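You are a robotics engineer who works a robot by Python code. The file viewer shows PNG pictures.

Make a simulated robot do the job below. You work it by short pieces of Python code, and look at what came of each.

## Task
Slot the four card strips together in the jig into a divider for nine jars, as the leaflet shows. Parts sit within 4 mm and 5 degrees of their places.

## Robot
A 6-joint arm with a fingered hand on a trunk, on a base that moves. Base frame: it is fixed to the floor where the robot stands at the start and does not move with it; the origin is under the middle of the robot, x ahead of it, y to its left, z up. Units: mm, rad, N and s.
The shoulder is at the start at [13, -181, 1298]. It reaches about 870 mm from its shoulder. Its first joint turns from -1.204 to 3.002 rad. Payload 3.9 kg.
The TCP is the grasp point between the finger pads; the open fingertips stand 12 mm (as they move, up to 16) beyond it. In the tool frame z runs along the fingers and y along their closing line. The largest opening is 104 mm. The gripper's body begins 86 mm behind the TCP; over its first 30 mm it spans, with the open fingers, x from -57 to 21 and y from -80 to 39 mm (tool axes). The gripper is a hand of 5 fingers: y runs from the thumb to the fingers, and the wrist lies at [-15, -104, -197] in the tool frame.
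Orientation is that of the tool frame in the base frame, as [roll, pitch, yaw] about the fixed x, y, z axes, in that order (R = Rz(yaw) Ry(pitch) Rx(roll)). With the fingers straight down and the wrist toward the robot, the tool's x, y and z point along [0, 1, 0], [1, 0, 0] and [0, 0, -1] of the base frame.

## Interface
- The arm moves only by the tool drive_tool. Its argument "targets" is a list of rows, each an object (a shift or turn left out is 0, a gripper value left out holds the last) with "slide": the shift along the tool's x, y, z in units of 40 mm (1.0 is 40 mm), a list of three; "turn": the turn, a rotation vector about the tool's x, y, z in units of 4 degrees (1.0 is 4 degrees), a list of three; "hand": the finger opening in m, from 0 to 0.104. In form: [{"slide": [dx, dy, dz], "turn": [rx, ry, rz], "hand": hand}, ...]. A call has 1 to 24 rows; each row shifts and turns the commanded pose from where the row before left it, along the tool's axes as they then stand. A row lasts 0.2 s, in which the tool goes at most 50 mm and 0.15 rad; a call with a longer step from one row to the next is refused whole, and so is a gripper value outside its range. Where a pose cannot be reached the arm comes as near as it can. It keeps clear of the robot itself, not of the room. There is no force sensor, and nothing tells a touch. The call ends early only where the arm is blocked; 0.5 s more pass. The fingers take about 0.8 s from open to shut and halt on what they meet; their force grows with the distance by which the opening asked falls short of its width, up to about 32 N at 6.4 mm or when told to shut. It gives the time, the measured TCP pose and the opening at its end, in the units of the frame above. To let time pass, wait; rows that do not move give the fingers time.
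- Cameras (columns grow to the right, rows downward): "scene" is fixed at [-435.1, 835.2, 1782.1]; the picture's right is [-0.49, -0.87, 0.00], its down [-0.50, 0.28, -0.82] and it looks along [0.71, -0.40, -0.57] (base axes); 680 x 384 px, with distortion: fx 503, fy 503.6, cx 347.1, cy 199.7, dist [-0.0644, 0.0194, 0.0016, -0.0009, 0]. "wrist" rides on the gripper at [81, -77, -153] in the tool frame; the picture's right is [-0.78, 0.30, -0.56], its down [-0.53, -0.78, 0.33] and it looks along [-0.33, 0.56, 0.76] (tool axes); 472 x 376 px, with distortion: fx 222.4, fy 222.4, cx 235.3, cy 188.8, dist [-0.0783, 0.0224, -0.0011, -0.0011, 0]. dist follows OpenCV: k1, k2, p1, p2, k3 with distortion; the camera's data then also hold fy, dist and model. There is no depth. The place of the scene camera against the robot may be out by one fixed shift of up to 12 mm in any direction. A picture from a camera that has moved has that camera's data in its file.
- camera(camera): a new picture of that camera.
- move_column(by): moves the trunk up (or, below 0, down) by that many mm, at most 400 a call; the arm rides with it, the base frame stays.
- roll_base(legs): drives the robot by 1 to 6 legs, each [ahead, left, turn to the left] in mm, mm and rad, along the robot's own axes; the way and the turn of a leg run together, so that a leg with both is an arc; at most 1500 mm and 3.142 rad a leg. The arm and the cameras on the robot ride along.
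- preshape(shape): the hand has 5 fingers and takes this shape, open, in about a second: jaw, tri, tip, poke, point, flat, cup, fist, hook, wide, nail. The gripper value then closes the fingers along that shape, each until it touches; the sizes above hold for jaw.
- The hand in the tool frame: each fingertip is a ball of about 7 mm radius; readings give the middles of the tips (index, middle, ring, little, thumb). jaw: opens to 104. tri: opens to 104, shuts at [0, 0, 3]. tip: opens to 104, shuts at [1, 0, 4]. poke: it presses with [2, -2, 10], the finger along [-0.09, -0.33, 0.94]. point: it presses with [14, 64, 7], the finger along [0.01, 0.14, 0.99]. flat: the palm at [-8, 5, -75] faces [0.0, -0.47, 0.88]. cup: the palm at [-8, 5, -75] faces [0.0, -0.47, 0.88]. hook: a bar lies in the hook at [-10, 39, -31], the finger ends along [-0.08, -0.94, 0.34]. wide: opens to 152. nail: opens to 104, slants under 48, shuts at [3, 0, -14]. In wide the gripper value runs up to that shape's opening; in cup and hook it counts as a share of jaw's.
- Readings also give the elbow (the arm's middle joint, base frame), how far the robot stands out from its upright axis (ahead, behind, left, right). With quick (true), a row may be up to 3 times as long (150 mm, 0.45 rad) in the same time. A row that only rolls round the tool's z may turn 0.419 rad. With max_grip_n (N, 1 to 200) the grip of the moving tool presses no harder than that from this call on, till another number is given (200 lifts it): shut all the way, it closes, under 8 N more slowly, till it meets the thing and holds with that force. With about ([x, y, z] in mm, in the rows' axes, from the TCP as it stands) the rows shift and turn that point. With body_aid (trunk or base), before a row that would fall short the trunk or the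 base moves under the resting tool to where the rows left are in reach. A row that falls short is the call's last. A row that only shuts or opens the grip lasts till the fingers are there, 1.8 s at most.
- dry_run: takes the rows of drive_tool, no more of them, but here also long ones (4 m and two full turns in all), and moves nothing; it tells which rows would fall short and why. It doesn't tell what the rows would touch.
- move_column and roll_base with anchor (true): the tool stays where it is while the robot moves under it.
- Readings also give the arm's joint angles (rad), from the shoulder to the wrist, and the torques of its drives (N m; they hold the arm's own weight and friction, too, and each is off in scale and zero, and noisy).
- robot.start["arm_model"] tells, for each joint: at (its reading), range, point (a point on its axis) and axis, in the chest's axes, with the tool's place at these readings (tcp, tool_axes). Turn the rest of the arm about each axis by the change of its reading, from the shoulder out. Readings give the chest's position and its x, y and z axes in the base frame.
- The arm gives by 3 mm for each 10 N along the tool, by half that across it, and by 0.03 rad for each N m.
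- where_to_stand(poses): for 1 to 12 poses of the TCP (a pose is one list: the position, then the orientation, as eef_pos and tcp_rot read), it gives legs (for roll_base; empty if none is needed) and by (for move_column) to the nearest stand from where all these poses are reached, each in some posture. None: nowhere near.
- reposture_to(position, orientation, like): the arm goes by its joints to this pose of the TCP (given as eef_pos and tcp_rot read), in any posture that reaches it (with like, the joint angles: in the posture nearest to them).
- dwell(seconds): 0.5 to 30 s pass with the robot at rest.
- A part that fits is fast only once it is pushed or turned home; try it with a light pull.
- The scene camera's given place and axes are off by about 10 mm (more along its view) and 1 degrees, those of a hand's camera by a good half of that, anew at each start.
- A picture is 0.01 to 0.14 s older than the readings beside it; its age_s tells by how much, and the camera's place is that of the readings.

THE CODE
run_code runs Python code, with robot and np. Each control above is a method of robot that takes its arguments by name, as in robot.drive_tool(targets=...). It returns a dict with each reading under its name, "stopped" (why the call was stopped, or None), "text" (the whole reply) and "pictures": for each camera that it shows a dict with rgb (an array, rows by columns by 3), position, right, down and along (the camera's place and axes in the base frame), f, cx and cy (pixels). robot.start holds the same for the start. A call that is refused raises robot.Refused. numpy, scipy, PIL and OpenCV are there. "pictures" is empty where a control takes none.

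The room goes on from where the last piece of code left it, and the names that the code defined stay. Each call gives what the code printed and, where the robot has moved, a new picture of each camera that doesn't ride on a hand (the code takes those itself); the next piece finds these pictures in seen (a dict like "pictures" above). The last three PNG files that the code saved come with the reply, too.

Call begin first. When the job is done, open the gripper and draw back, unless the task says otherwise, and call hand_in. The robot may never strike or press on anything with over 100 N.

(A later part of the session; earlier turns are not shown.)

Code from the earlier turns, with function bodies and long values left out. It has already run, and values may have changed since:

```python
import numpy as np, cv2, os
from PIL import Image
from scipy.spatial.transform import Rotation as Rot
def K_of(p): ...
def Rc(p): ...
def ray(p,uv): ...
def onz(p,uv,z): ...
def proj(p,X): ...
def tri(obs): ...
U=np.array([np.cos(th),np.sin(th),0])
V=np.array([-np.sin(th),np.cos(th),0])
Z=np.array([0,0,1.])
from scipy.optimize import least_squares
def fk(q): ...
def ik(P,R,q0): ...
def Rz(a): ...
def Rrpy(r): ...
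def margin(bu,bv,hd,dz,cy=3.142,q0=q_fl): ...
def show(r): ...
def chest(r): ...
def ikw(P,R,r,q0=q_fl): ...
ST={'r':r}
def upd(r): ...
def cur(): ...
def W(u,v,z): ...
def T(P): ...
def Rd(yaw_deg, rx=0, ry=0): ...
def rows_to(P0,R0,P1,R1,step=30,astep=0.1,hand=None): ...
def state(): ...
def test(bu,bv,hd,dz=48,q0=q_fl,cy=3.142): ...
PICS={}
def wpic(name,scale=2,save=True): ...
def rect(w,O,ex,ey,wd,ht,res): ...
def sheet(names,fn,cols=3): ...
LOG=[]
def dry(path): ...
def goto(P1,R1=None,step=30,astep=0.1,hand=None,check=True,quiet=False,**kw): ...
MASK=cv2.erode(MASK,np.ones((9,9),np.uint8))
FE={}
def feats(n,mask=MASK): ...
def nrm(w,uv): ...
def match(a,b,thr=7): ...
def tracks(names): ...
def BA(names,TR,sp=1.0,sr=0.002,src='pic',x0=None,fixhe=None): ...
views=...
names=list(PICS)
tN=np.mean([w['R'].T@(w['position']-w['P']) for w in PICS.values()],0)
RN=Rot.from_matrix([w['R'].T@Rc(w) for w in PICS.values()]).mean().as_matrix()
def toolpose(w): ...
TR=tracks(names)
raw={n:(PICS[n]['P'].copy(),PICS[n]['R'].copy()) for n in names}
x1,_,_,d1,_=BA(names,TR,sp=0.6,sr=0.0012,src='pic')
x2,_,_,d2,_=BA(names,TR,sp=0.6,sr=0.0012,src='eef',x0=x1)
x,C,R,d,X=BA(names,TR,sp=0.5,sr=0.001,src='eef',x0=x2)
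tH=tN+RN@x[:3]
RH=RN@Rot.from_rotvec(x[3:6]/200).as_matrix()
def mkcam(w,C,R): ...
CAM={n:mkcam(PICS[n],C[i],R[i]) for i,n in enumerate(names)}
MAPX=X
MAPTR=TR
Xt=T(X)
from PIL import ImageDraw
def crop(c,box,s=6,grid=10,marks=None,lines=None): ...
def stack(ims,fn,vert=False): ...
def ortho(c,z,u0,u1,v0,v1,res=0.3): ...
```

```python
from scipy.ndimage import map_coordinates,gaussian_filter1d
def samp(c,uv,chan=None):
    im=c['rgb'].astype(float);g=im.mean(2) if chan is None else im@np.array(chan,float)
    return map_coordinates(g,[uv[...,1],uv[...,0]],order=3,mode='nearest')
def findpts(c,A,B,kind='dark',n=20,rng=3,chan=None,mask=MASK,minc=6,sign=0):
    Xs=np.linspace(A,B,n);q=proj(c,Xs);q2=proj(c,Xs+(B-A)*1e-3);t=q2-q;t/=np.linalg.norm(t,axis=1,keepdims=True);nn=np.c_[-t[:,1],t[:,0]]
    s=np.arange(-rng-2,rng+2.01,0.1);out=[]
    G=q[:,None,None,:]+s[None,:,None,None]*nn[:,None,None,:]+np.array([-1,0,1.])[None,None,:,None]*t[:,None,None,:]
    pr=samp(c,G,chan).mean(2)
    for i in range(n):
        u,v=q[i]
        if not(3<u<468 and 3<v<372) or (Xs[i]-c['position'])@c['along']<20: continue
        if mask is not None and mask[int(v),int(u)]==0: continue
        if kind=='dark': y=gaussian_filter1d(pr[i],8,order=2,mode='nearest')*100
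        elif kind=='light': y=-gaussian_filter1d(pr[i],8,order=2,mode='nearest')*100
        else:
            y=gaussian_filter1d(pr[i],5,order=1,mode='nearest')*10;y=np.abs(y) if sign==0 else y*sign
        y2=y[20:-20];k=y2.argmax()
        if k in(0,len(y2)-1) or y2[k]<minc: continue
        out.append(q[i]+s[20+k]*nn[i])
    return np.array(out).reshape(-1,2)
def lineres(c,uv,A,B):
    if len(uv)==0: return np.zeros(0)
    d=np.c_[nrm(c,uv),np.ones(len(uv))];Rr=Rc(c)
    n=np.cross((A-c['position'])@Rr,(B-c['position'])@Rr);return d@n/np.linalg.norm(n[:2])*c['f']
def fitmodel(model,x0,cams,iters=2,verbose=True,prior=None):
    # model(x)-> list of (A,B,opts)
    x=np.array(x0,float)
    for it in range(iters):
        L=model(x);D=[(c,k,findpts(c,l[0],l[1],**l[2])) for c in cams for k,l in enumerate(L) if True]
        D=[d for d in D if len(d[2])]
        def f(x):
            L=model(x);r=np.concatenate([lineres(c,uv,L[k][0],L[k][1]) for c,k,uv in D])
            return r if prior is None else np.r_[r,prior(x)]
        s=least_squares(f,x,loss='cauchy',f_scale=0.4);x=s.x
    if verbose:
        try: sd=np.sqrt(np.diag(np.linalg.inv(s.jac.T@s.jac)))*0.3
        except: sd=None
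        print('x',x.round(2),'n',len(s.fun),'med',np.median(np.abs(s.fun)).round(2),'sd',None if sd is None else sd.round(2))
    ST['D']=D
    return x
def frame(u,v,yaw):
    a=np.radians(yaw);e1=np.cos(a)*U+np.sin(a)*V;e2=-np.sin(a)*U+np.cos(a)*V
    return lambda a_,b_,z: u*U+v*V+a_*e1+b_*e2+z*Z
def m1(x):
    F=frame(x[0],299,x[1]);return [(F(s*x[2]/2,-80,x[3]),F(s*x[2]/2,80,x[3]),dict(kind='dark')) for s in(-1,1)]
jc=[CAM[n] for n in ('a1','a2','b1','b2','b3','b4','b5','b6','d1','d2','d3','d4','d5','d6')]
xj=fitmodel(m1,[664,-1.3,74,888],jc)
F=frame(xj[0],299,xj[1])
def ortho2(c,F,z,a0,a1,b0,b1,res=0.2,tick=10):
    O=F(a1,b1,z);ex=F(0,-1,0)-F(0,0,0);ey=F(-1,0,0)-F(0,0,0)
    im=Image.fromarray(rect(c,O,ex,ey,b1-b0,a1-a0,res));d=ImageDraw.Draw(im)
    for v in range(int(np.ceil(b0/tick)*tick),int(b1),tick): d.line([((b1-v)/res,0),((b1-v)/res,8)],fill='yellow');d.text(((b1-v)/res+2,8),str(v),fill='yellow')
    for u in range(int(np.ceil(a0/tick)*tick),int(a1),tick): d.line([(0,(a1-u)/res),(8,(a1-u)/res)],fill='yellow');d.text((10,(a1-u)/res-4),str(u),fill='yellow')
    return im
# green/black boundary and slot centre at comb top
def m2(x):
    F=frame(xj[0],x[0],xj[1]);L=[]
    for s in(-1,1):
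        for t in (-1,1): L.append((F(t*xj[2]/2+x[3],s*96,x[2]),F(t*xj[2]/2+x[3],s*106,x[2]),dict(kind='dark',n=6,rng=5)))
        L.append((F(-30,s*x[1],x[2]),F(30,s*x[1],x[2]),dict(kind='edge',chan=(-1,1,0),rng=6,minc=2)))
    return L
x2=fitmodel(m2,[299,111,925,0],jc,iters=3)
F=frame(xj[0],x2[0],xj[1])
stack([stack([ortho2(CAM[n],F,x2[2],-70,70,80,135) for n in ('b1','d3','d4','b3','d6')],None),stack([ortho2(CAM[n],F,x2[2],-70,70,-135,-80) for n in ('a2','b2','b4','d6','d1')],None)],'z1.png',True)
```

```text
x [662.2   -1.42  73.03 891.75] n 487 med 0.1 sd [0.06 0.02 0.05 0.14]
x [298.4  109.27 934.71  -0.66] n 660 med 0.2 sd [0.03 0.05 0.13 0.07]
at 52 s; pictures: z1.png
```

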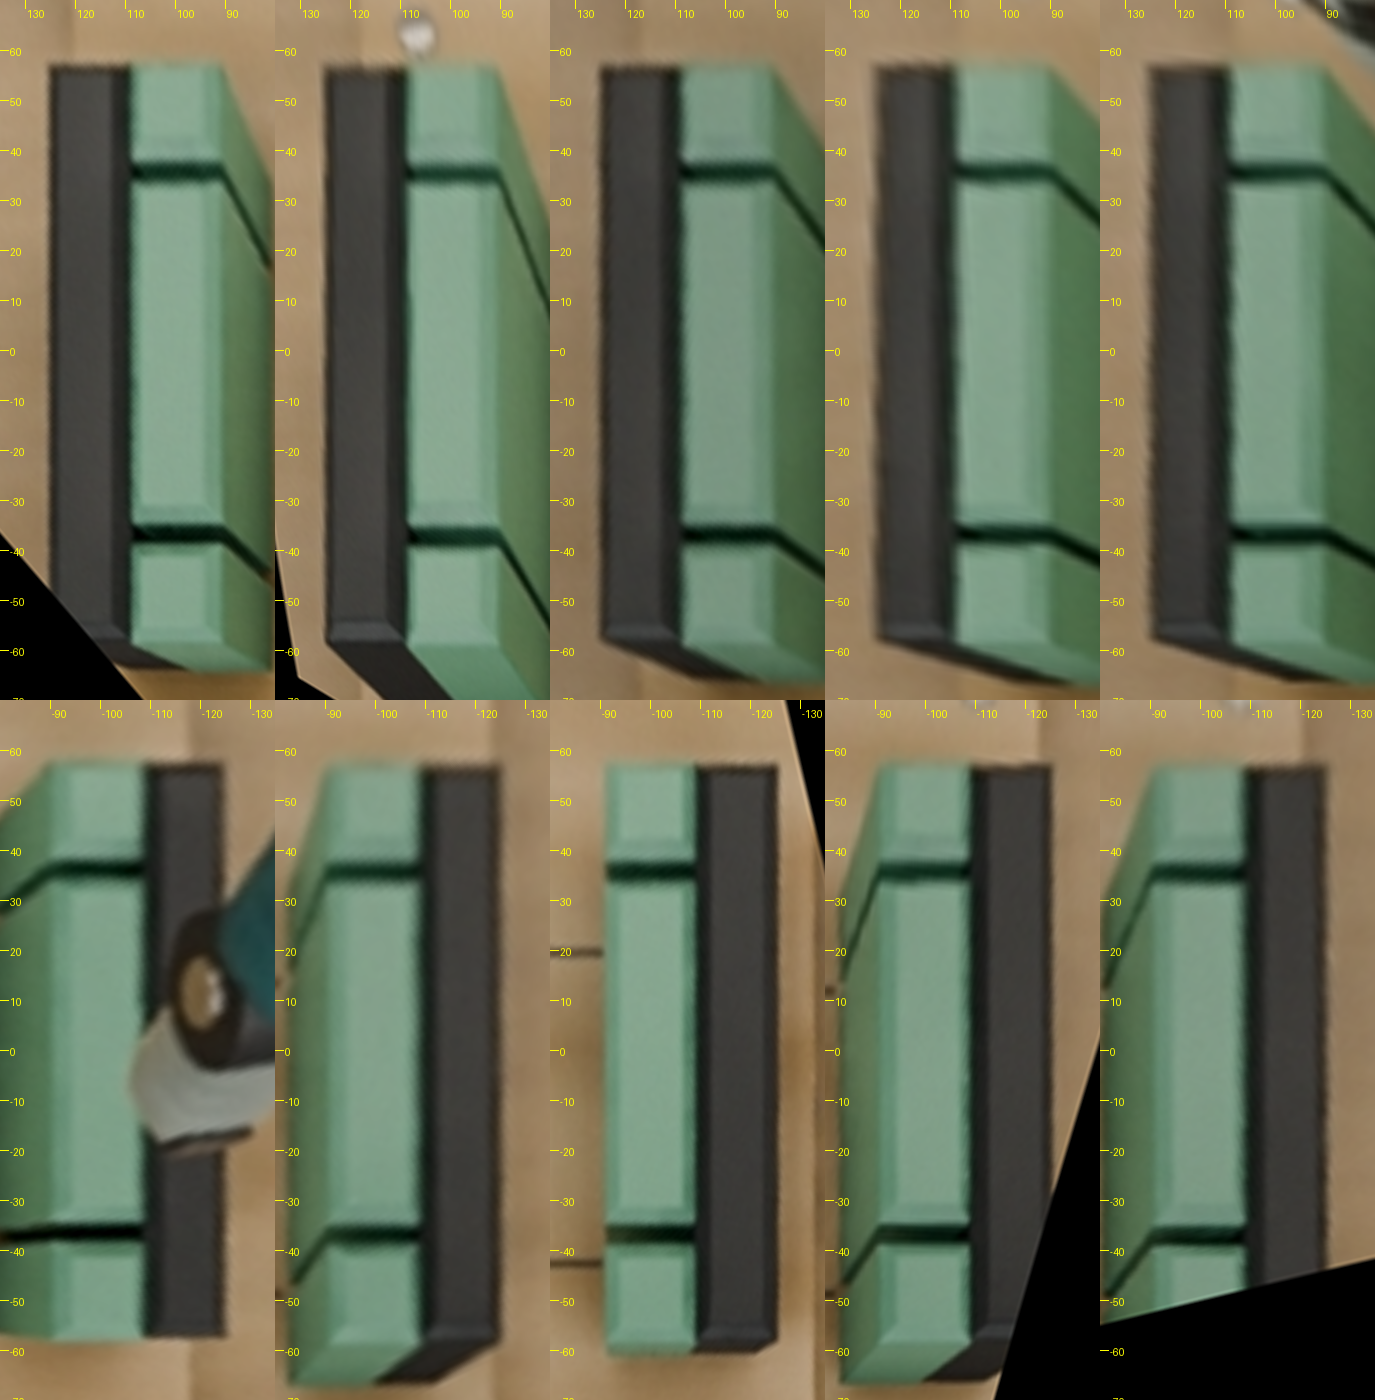

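```python
FJ=frame(xj[0],x2[0],xj[1])
stack([crop(CAM['c3'],(0,40,270,335),5)],'z1.png')
stack([crop(CAM['c5'],(40,85,290,345),5)],'z2.png')
stack([crop(CAM['c4'],(0,55,270,376),4)],'z3.png')
```

```text
at 52 s; pictures: z1.png, z2.png, z3.png
```

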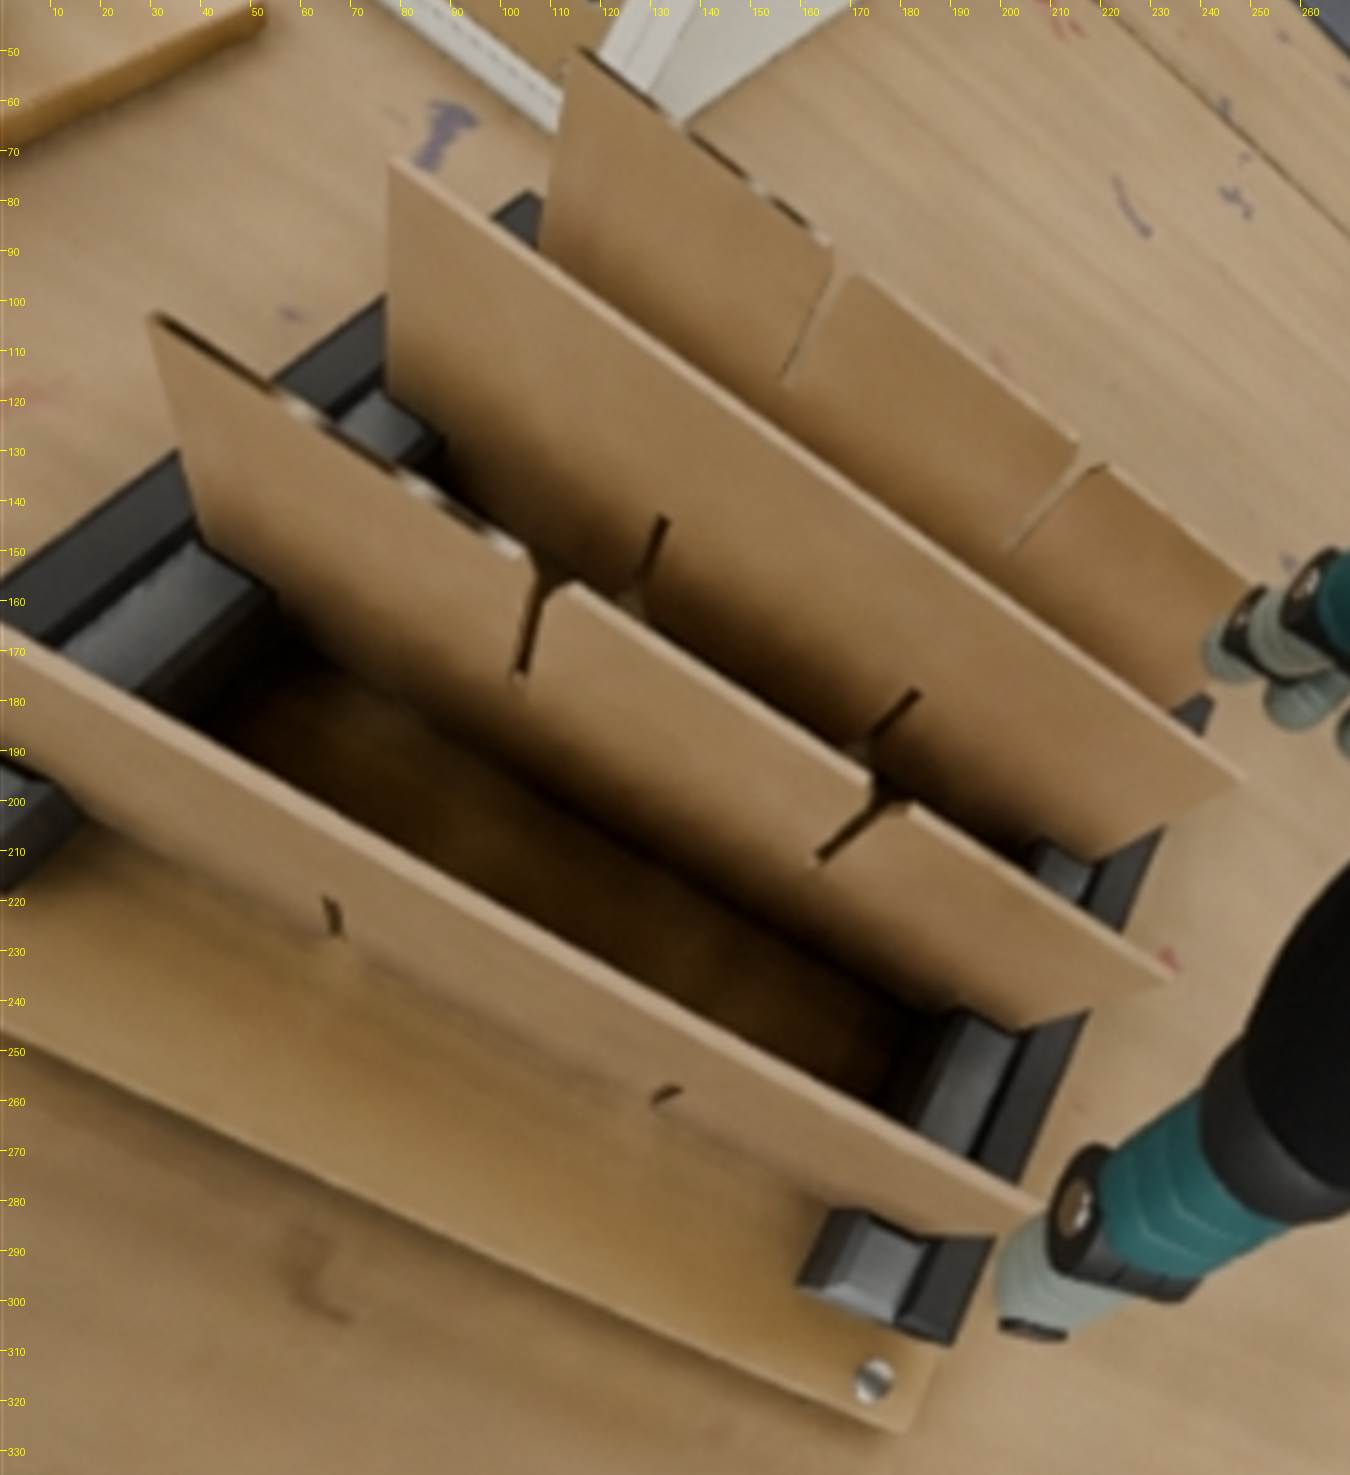

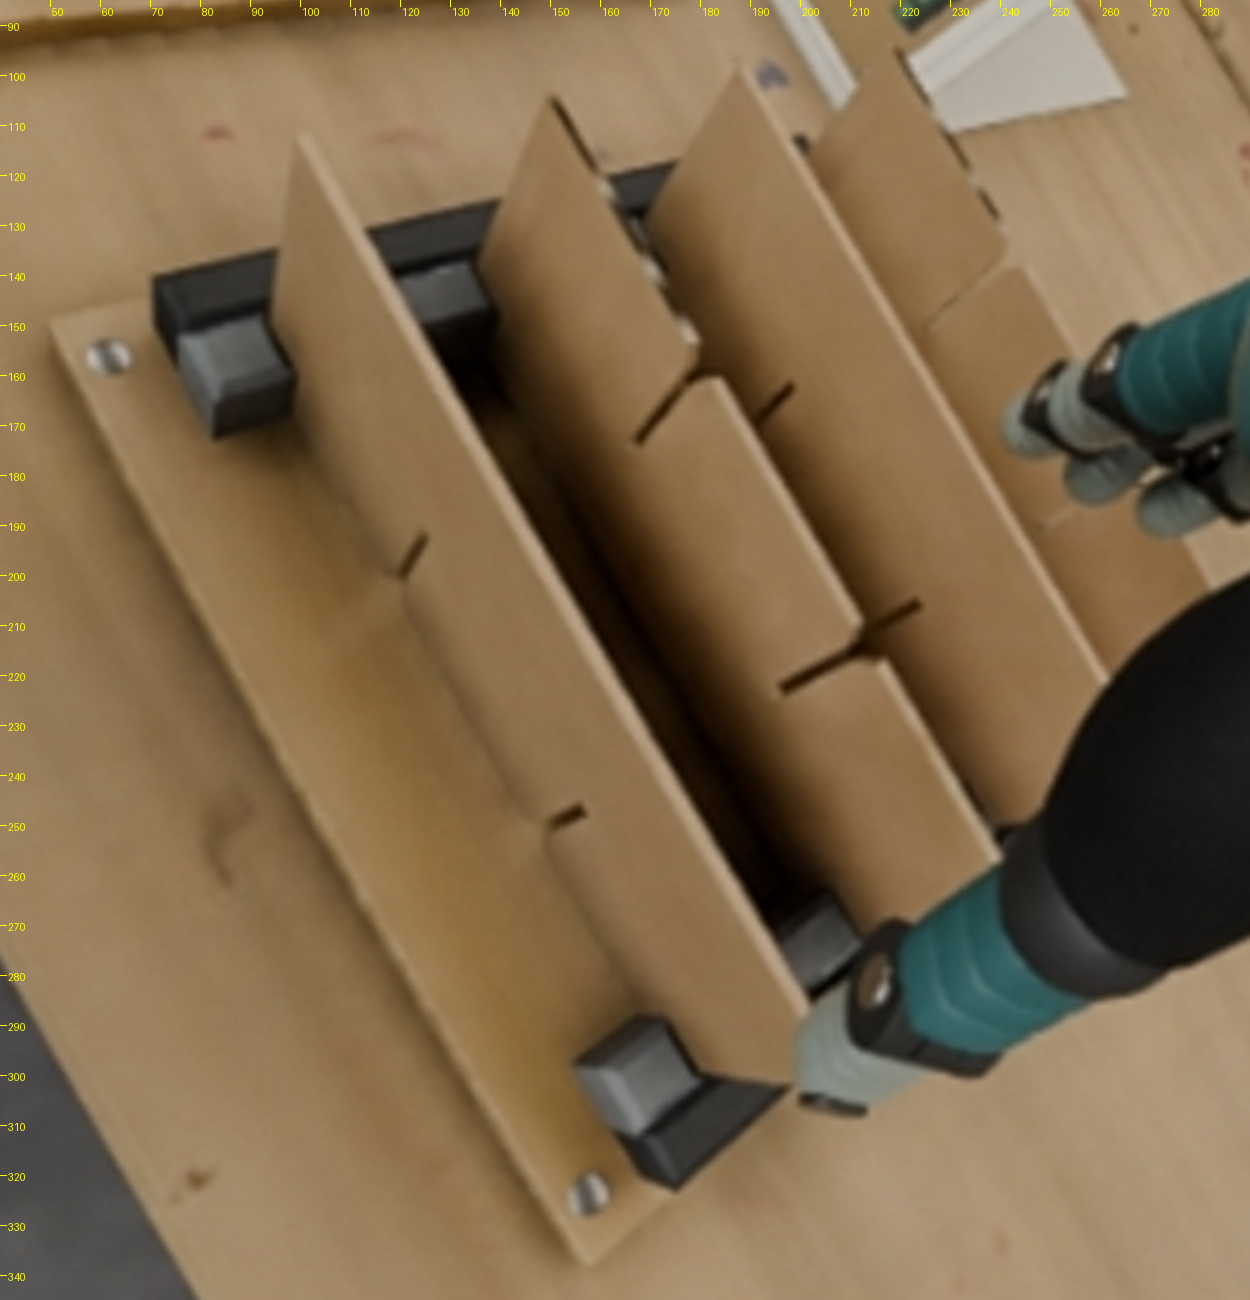

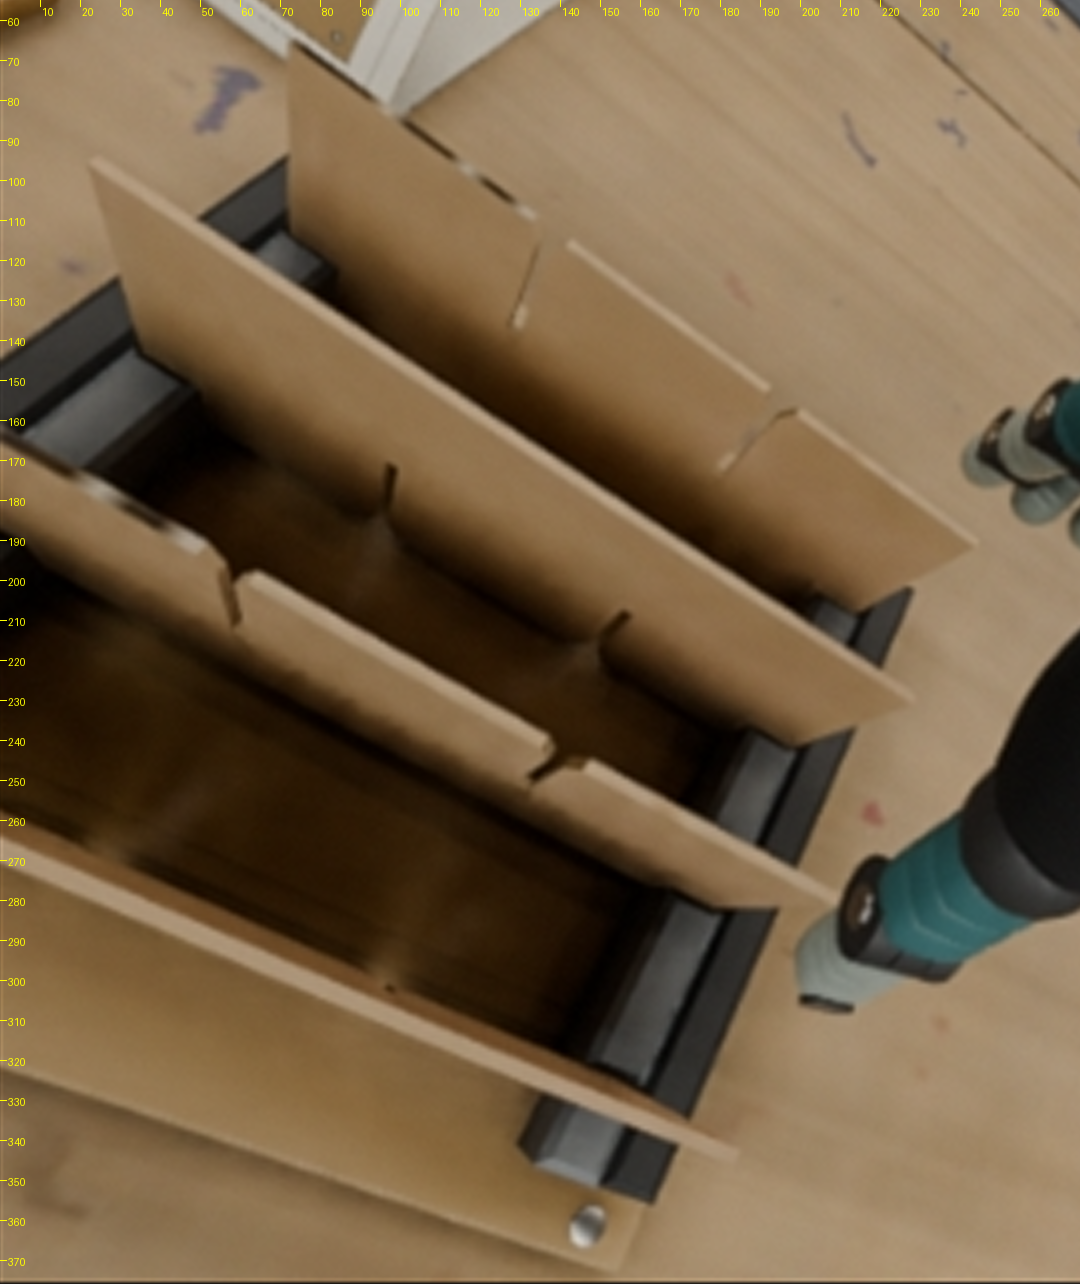

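```python
def t3(*obs):
    X,res=tri([(CAM[n],uv) for n,uv in obs]);return T(X).round(1),res
print('s2 TL',t3(('c3',(31,103)),('c5',(150.5,104.5))))
print('s3 TL',t3(('c3',(78.5,71.5)),('c5',(188,97.5)),('c4',(23,94.5))))
print('s3 TR',t3(('c3',(249,195)),('c4',(228.5,230))))
print('s4 TL',t3(('c3',(116,49)),('c5',(219.5,94.5)),('c4',(72.5,65))))
print('s3 slotL end',t3(('c3',(132.5,143.3)),('c5',(198.3,162)),('c4',(97.7,170.7))))
print('s3 slotR end',t3(('c3',(183.3,178.3)),('c5',(223.8,205.5)),('c4',(156.8,208.2))))
print('s1 slotL end',t3(('c3',(65.3,219.5)),('c5',(125,192))))
print('s1 slotR end',t3(('c3',(136,257.8)),('c5',(156.7,247))))
print('screw',t3(('c3',(174.7,316)),('c5',(157.7,323.7)),('c4',(146.8,361.3))))
```

```text
s2 TL (array([629.8,  47.4, 989.7]), [0.1, 0.1])
s3 TL (array([684.8,  46.9, 990.2]), [0.3, 0.4, 0.2])
s3 TR (array([ 676.1, -167.4,  995.8]), [0.1, 0.1])
s4 TL (array([734.9,  41.1, 995.9]), [0.2, 0.8, 0.6])
s3 slotL end (array([682. , -24.8, 939.1]), [0.2, 0.3, 0.2])
s3 slotR end (array([678.6, -98.3, 941.5]), [0.1, 0.1, 0.0])
s1 slotL end (array([572. , -21.6, 934.8]), [0.6, 0.6])
s1 slotR end (array([568.1, -96.1, 943.5]), [0.2, 0.2])
screw (array([ 534.6, -178.4,  891.9]), [0.2, 0.1, 0.1])
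at 52 s; pictures: none, as the robot has not moved
```

```python
rc_=[CAM[n] for n in ('c1','c2','c3','c4','c5','a1')]
def m3(x):
    L=[]
    for i in range(4):
        F=frame(x[2*i],-60,x[2*i+1]);L.append((F(0,-100,x[8]),F(0,30 if i%2 else 100,x[8]),dict(kind='light',n=30,rng=3,minc=3)))
    return L
x3=fitmodel(m3,[570,-2.4,625.5,-2.4,680.5,-2.4,733,-2.4,992],rc_,iters=3)
FR=frame(652,-60,-2.4)
stack([stack([ortho2(CAM[n],FR,x3[8],-100,100,-125,125,0.36) for n in ns],None) for ns in (('c2','c3'),('c4','c5'))],'z1.png',True)
```

```text
x [572.06  -1.45 627.32  -1.53 682.46  -1.42 737.79  -1.66 990.16] n 462 med 0.11 sd [0.03 0.04 0.06 0.05 0.09 0.05 0.16 0.13 0.12]
at 52 s; pictures: z1.png
```

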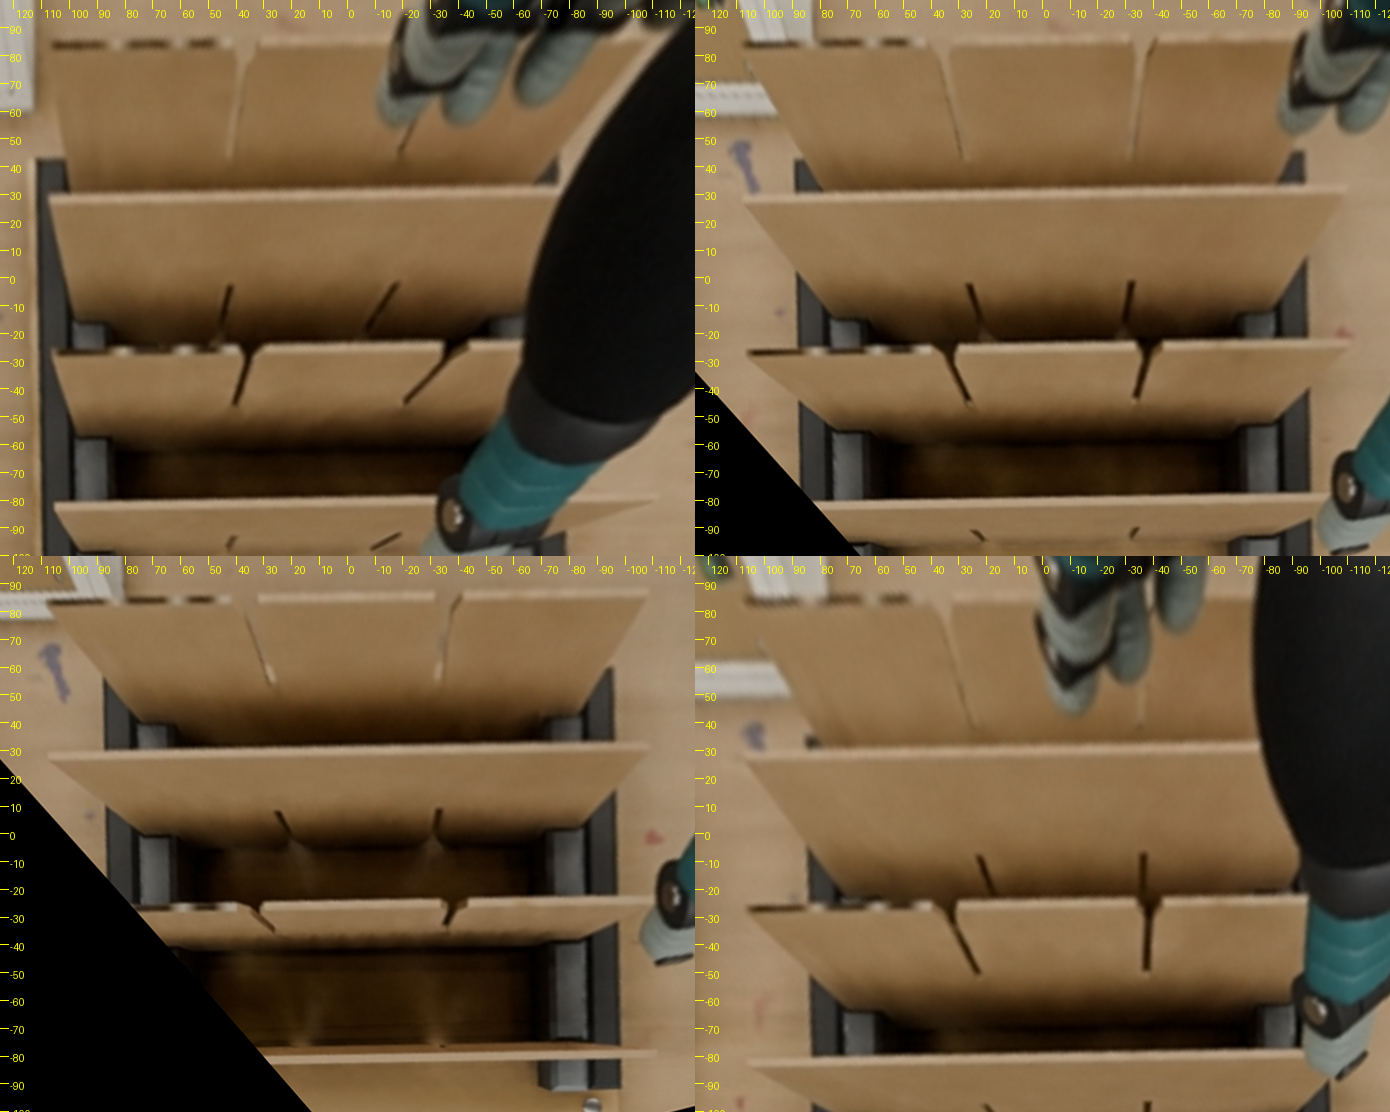

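```python
goto(W(650,230,1060),Rd(-1.45))
r=upd(robot.preshape(shape='tri'));print(r['fingertips'],r['finger_gap'])
def hand(g,n=3,**kw):
    r=upd(robot.drive_tool(targets=[{'hand':g/1000}]+[{}]*(n-1),**kw));print('gap',r['finger_gap'],r['fingertips'],r.get('stopped'));return r
hand(30);wpic('h1',save=False)
hand(12);wpic('h2',save=False)
hand(3);wpic('h3',save=False)
hand(30)
stack([crop(PICS[n],(170,110,400,330),3) for n in('h1','h3')],'z1.png')
```

```text
uvz [ 647.9  228.5 1061.7] yaw -1.19 tilt(u,v) [0.21 0.17] gap 103.6 q [ 0.58  0.07  1.67 -0.07 -1.61  0.19] stop None err [-2.1 -1.5  1.7] [ 0.17 -0.21  0.26]
[[9.7, 57.7, 2.9], [-9.4, 59.5, 4.2], [-24.9, -7.5, -52.1], [-36.7, -9.0, -56.2], [0.4, -58.5, 1.8]] 102.1
gap 29.2 [[9.8, 21.8, 3.8], [-9.3, 21.5, 4.0], [-25.2, -6.9, -55.1], [-36.0, -9.1, -62.0], [0.4, -22.2, 3.3]] None
gap 12.0 [[9.2, 12.7, 4.0], [-8.7, 12.8, 3.7], [-25.6, -7.4, -54.5], [-37.1, -8.1, -62.3], [0.0, -13.4, 3.3]] None
gap 3.7 [[9.3, 7.5, 4.1], [-9.2, 8.4, 4.4], [-25.4, -6.9, -57.0], [-36.7, -8.1, -63.1], [-0.2, -7.6, 2.3]] None
gap 31.1 [[8.4, 22.1, 3.9], [-9.1, 22.5, 4.1], [-24.1, -7.3, -56.1], [-36.5, -8.3, -62.1], [0.2, -23.1, 1.3]] None
at 62 s; pictures: scene, z1.png
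```

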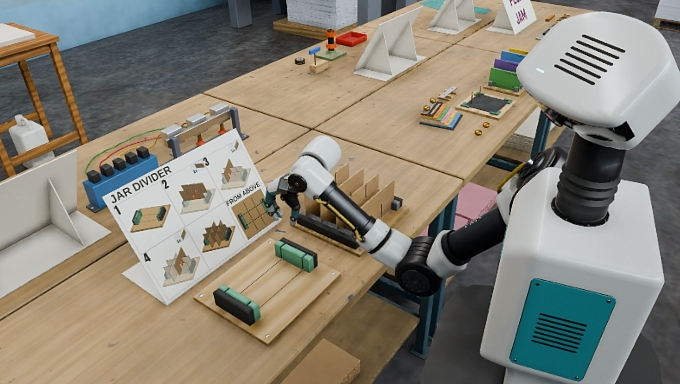

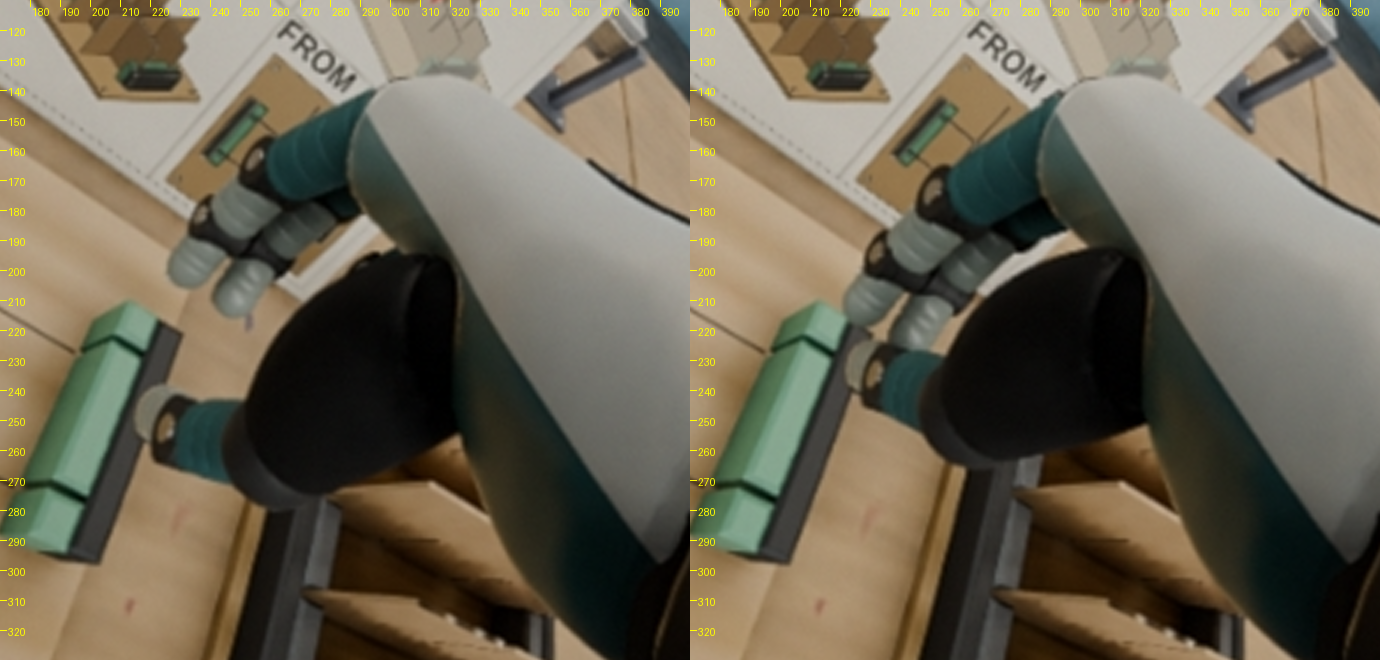

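```python
def calcam(w):
    P,R=toolpose(w);c=mkcam(w,P+R@tH,R@RH);c['TP']=P;c['TR']=R;return c
def toolcam(w): return mkcam(w,tH,RH)
for n in('h1','h3'): print(proj(toolcam(PICS[n]),PICS[n]['r']['fingertips'])[[0,1,4]].round(1))
handpoly2=np.array([(214,205),(236,172),(262,145),(290,130),(325,130),(350,150),(420,185),(472,210),(472,376),(372,376),(368,335),(335,305),(318,265),(275,285),(238,275),(210,262)],np.int32)
MASK2=np.full((376,472),255,np.uint8);cv2.fillPoly(MASK2,[handpoly2],0);MASK2=cv2.erode(MASK2,np.ones((5,5),np.uint8))
YAW=-1.45
def rackpos(i):
    u=x3[2*i];return u,-61.4-(u-655)*0.025
u,v=rackpos(3)
print(dry([(W(u,v,1060),Rd(YAW)),(W(u,v,975),Rd(YAW)),(W(u,v,1095),Rd(YAW))]))
goto(W(u,v,1060),Rd(YAW));goto(W(u,v,1015),step=15)
w=wpic('g1',save=False);c=calcam(w)
def toplines(ids=(0,1,2,3)):
    L=[]
    for i in ids:
        F=frame(*rackpos(i),YAW);L.append((F(0,-108.5,990.2),F(0,108.5,990.2)))
    return L
crop(c,(0,0,472,376),3,20,lines=toplines()).save('z1.png')
```

```text
[[232.2 197.8]
 [248.1 208.9]
 [224.8 247.5]]
[[227.3 211.4]
 [243.8 221.1]
 [231.7 231.7]]
None
uvz [ 739.6  -63.4 1062.7] yaw -1.14 tilt(u,v) [0.27 0.17] gap 31.2 q [ 0.99  0.62  0.76  0.47 -1.18 -0.23] stop None err [1.9 0.1 2.7] [ 0.17 -0.27  0.32]
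uvz [ 739.8  -64.7 1016.8] yaw -1.19 tilt(u,v) [0.33 0.28] gap 31.2 q [ 0.97  0.6   0.65  0.49 -1.06 -0.27] stop None err [ 2.  -1.2  1.8] [ 0.28 -0.33  0.26]
at 66 s; pictures: scene, z1.png
```

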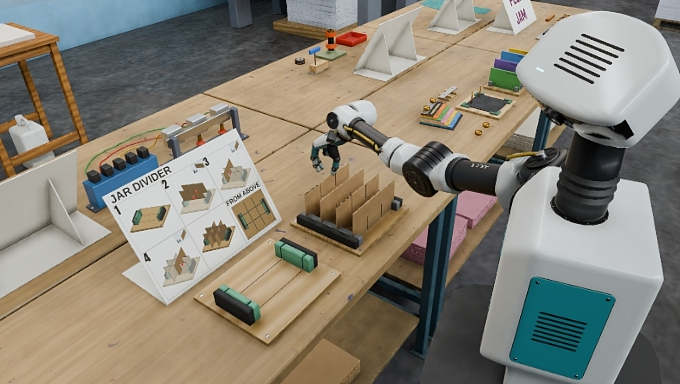

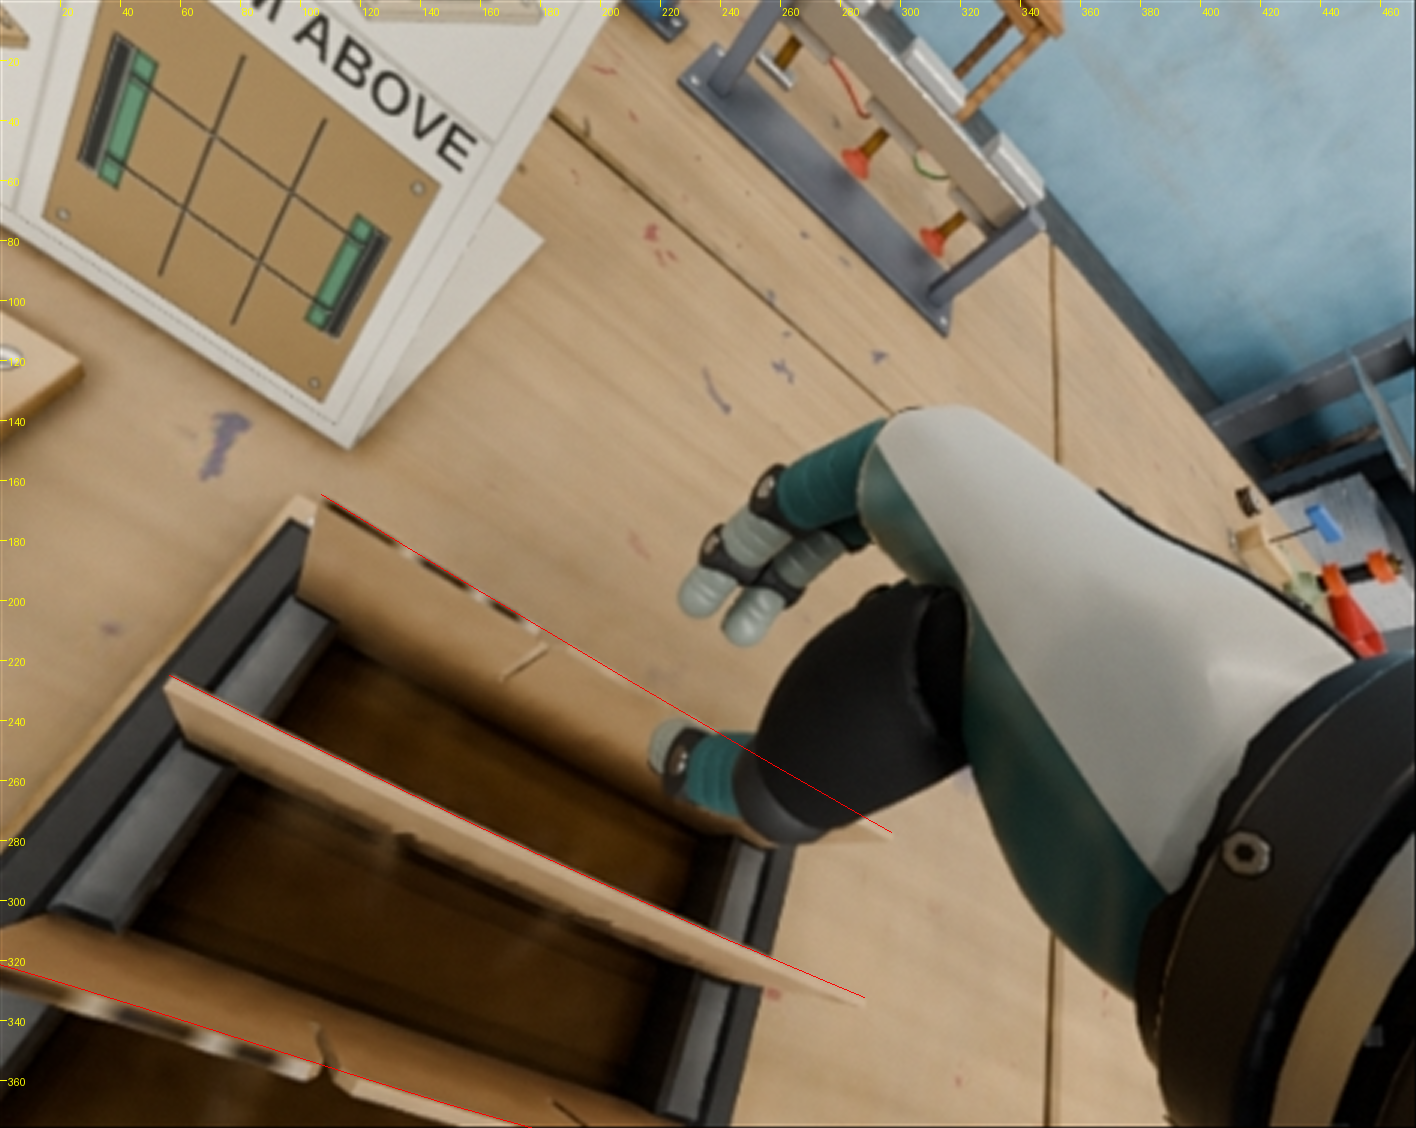

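```python
E=np.array([np.r_[l[1],l[2]] for l in LOG]);print('mean err',E.mean(0),'sd',E.std(0))
def rebias(k=None):
    E=np.array([np.r_[l[1],l[2]] for l in LOG[-k if k else 0:]]).mean(0);P,R=ST['cmd']
    ST['cmd']=(P+W(*E[:3]),Rot.from_rotvec(np.radians(W(*E[3:]))).as_matrix()@R);LOG.clear()
rebias()
# map descriptors
MD=[];MI=[]
for k,(X_,obs) in enumerate(MAPTR):
    for n,uv in obs:
        j=np.argmin(np.abs(FE[n][0]-uv).sum(1));MD.append(FE[n][1][j]);MI.append(k)
MD=np.array(MD);MI=np.array(MI)
Xt=T(MAPX);STATIC=~((Xt[:,0]<760)&(Xt[:,0]>540)&(Xt[:,1]<60)&(Xt[:,1]>-185)&(Xt[:,2]>900))
def movecam(c,x):
    # rotation about the TCP, x[:3] shift in uvz (mm), x[3:] rot in uvz (deg)
    dR=Rot.from_rotvec(np.radians(W(*x[3:6]))).as_matrix();TP=c['TP']+W(*x[:3])
    o=mkcam(c,TP+dR@(c['position']-c['TP']),dR@Rc(c));o['TP']=TP;o['TR']=dR@c['TR'];return o
def localize(name,lines=(),mask=None,verbose=True,usemap=True):
    if mask is None: mask=MASK2
    c0=calcam(PICS[name]);feats(name,mask);pt,de=FE[name]
    pr=proj(c0,MAPX);front=((MAPX-c0['position'])@c0['along']>0.4*np.linalg.norm(MAPX-c0['position'],axis=1))&STATIC
    S=de@MD.T;ok=(np.linalg.norm(pt[:,None]-pr[MI][None],axis=2)<5)&front[MI][None];S[~ok]=0
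    j=S.argmax(1);g=(S.max(1)>0.88)&usemap;Xm=MAPX[MI[j[g]]];um=pt[g]
    x=np.zeros(6)
    for it in range(2):
        c=movecam(c0,x);D=[(l,findpts(c,l[0],l[1],mask=mask,**l[2])) for l in lines];D=[d for d in D if len(d[1])]
        def f(x):
            c=movecam(c0,x);r=[(proj(c,Xm)-um).ravel()/0.4] if len(Xm) else []
            r+=[lineres(c,uv,l[0],l[1])/0.4 for l,uv in D]
            r=np.concatenate(r) if r else np.zeros(0)
            r=np.sign(r)*np.sqrt(np.log1p(r*r))
            return np.r_[r,x[:3]/0.7,x[3:]/0.1]
        x=least_squares(f,x,x_scale=[1,1,1,.1,.1,.1],diff_step=None).x
    c=movecam(c0,x);CAM[name]=c
    if verbose: print(name,'map pts',len(Xm),'line pts',sum(len(d[1]) for d in D),'corr',x.round(2),'TCP',T(c['TP']).round(2),'rot err',np.degrees(T(Rot.from_matrix(c['TR']@ST['cmd'][1].T).as_rotvec())).round(2),'res',np.median(np.abs(f(x)))*0.4)
    return c
c=localize('g1')
def striptop(c,i,b0=-100,b1=30):
    def m(x):
        F=frame(x[0],rackpos(i)[1],x[1]);return [(F(0,b0,990.2),F(0,b1,990.2),dict(kind='light',n=40,rng=4,minc=1.5,mask=MASK2))]
    return fitmodel(m,[rackpos(i)[0],YAW],[c])
striptop(c,2,-100,100);striptop(c,1,-100,25)
crop(c,(40,140,320,376),5,10,lines=toplines()).save('z1.png')
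```

```text
mean err [ 0.66 -0.42  1.03  0.01 -0.15  0.27] sd [1.5  1.08 1.22 0.2  0.12 0.11]
g1 map pts 60 line pts 0 corr [-0.28  0.13  0.15 -0.07 -0.05  0.07] TCP [ 740.16  -64.44 1017.55] rot err [ 0.18 -0.22  0.04] res 0.2602536795549365
x [681.66  -1.53] n 40 med 0.11 sd [0.04 0.05]
x [626.91   5.51] n 4 med 1.25 sd [0.22 0.75]
at 66 s; pictures: z1.png
```

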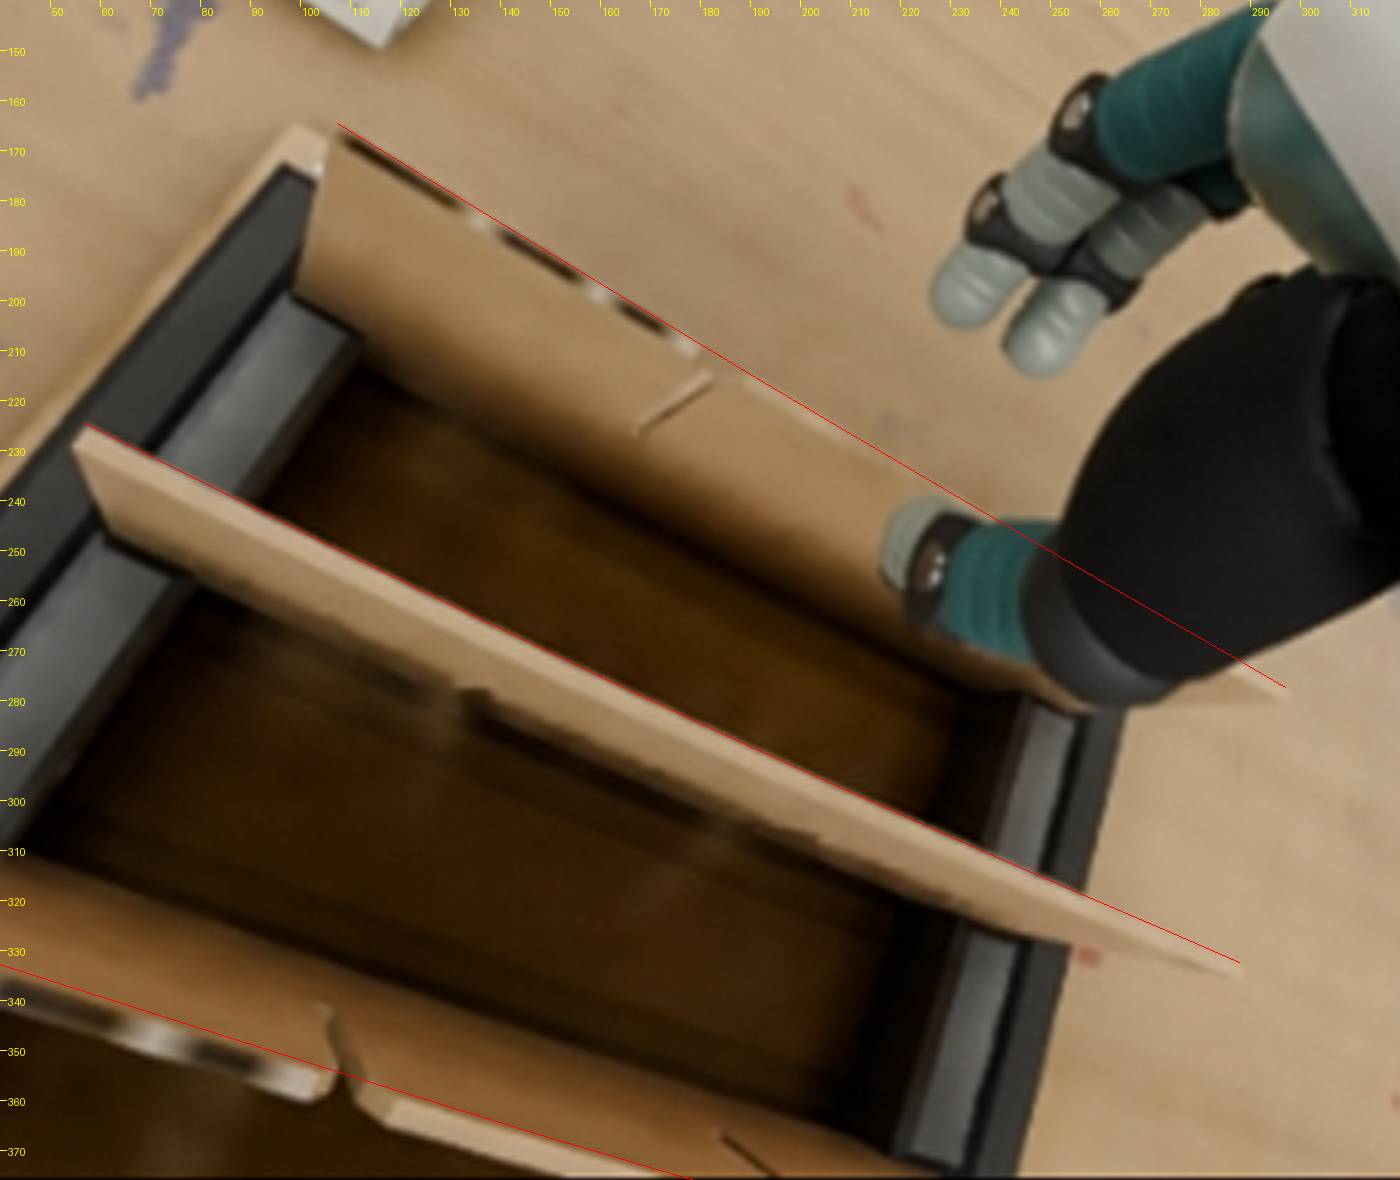

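```python
def rel(du=0,dv=0,dz=0,R=None,**kw): return goto(ST['cmd'][0]+W(du,dv,dz),R,**kw)
rel(-3.5,0.9,-10,R=Rd(YAW))
rel(0,0,-32,step=8)
wpic('g2',save=False);c=localize('g2');striptop(c,2,-100,100)
crop(c,(40,110,330,376),5,10,lines=toplines()).save('z1.png')
```

```text
uvz [ 736.7  -64.1 1006.6] yaw -1.59 tilt(u,v) [-0.15 -0.22] gap 31.2 q [ 0.95  0.59  0.66  0.48 -1.05 -0.25] stop None err [ 1.7 -1.1  0.6] [-0.23  0.15 -0.14]
uvz [736.  -62.5 975.4] yaw -1.59 tilt(u,v) [-0.16 -0.28] gap 31.2 q [ 0.98  0.57  0.52  0.49 -0.95 -0.31] stop None err [1.  0.5 1.4] [-0.28  0.16 -0.14]
g2 map pts 44 line pts 0 corr [-0.23  0.17  0.34  0.06  0.01 -0.06] TCP [736.16 -62.35 975.65] rot err [-0.19  0.14 -0.23] res 0.32558294856016523
x [681.98  -1.6 ] n 40 med 0.11 sd [0.04 0.04]
at 69 s; pictures: scene, z1.png
```

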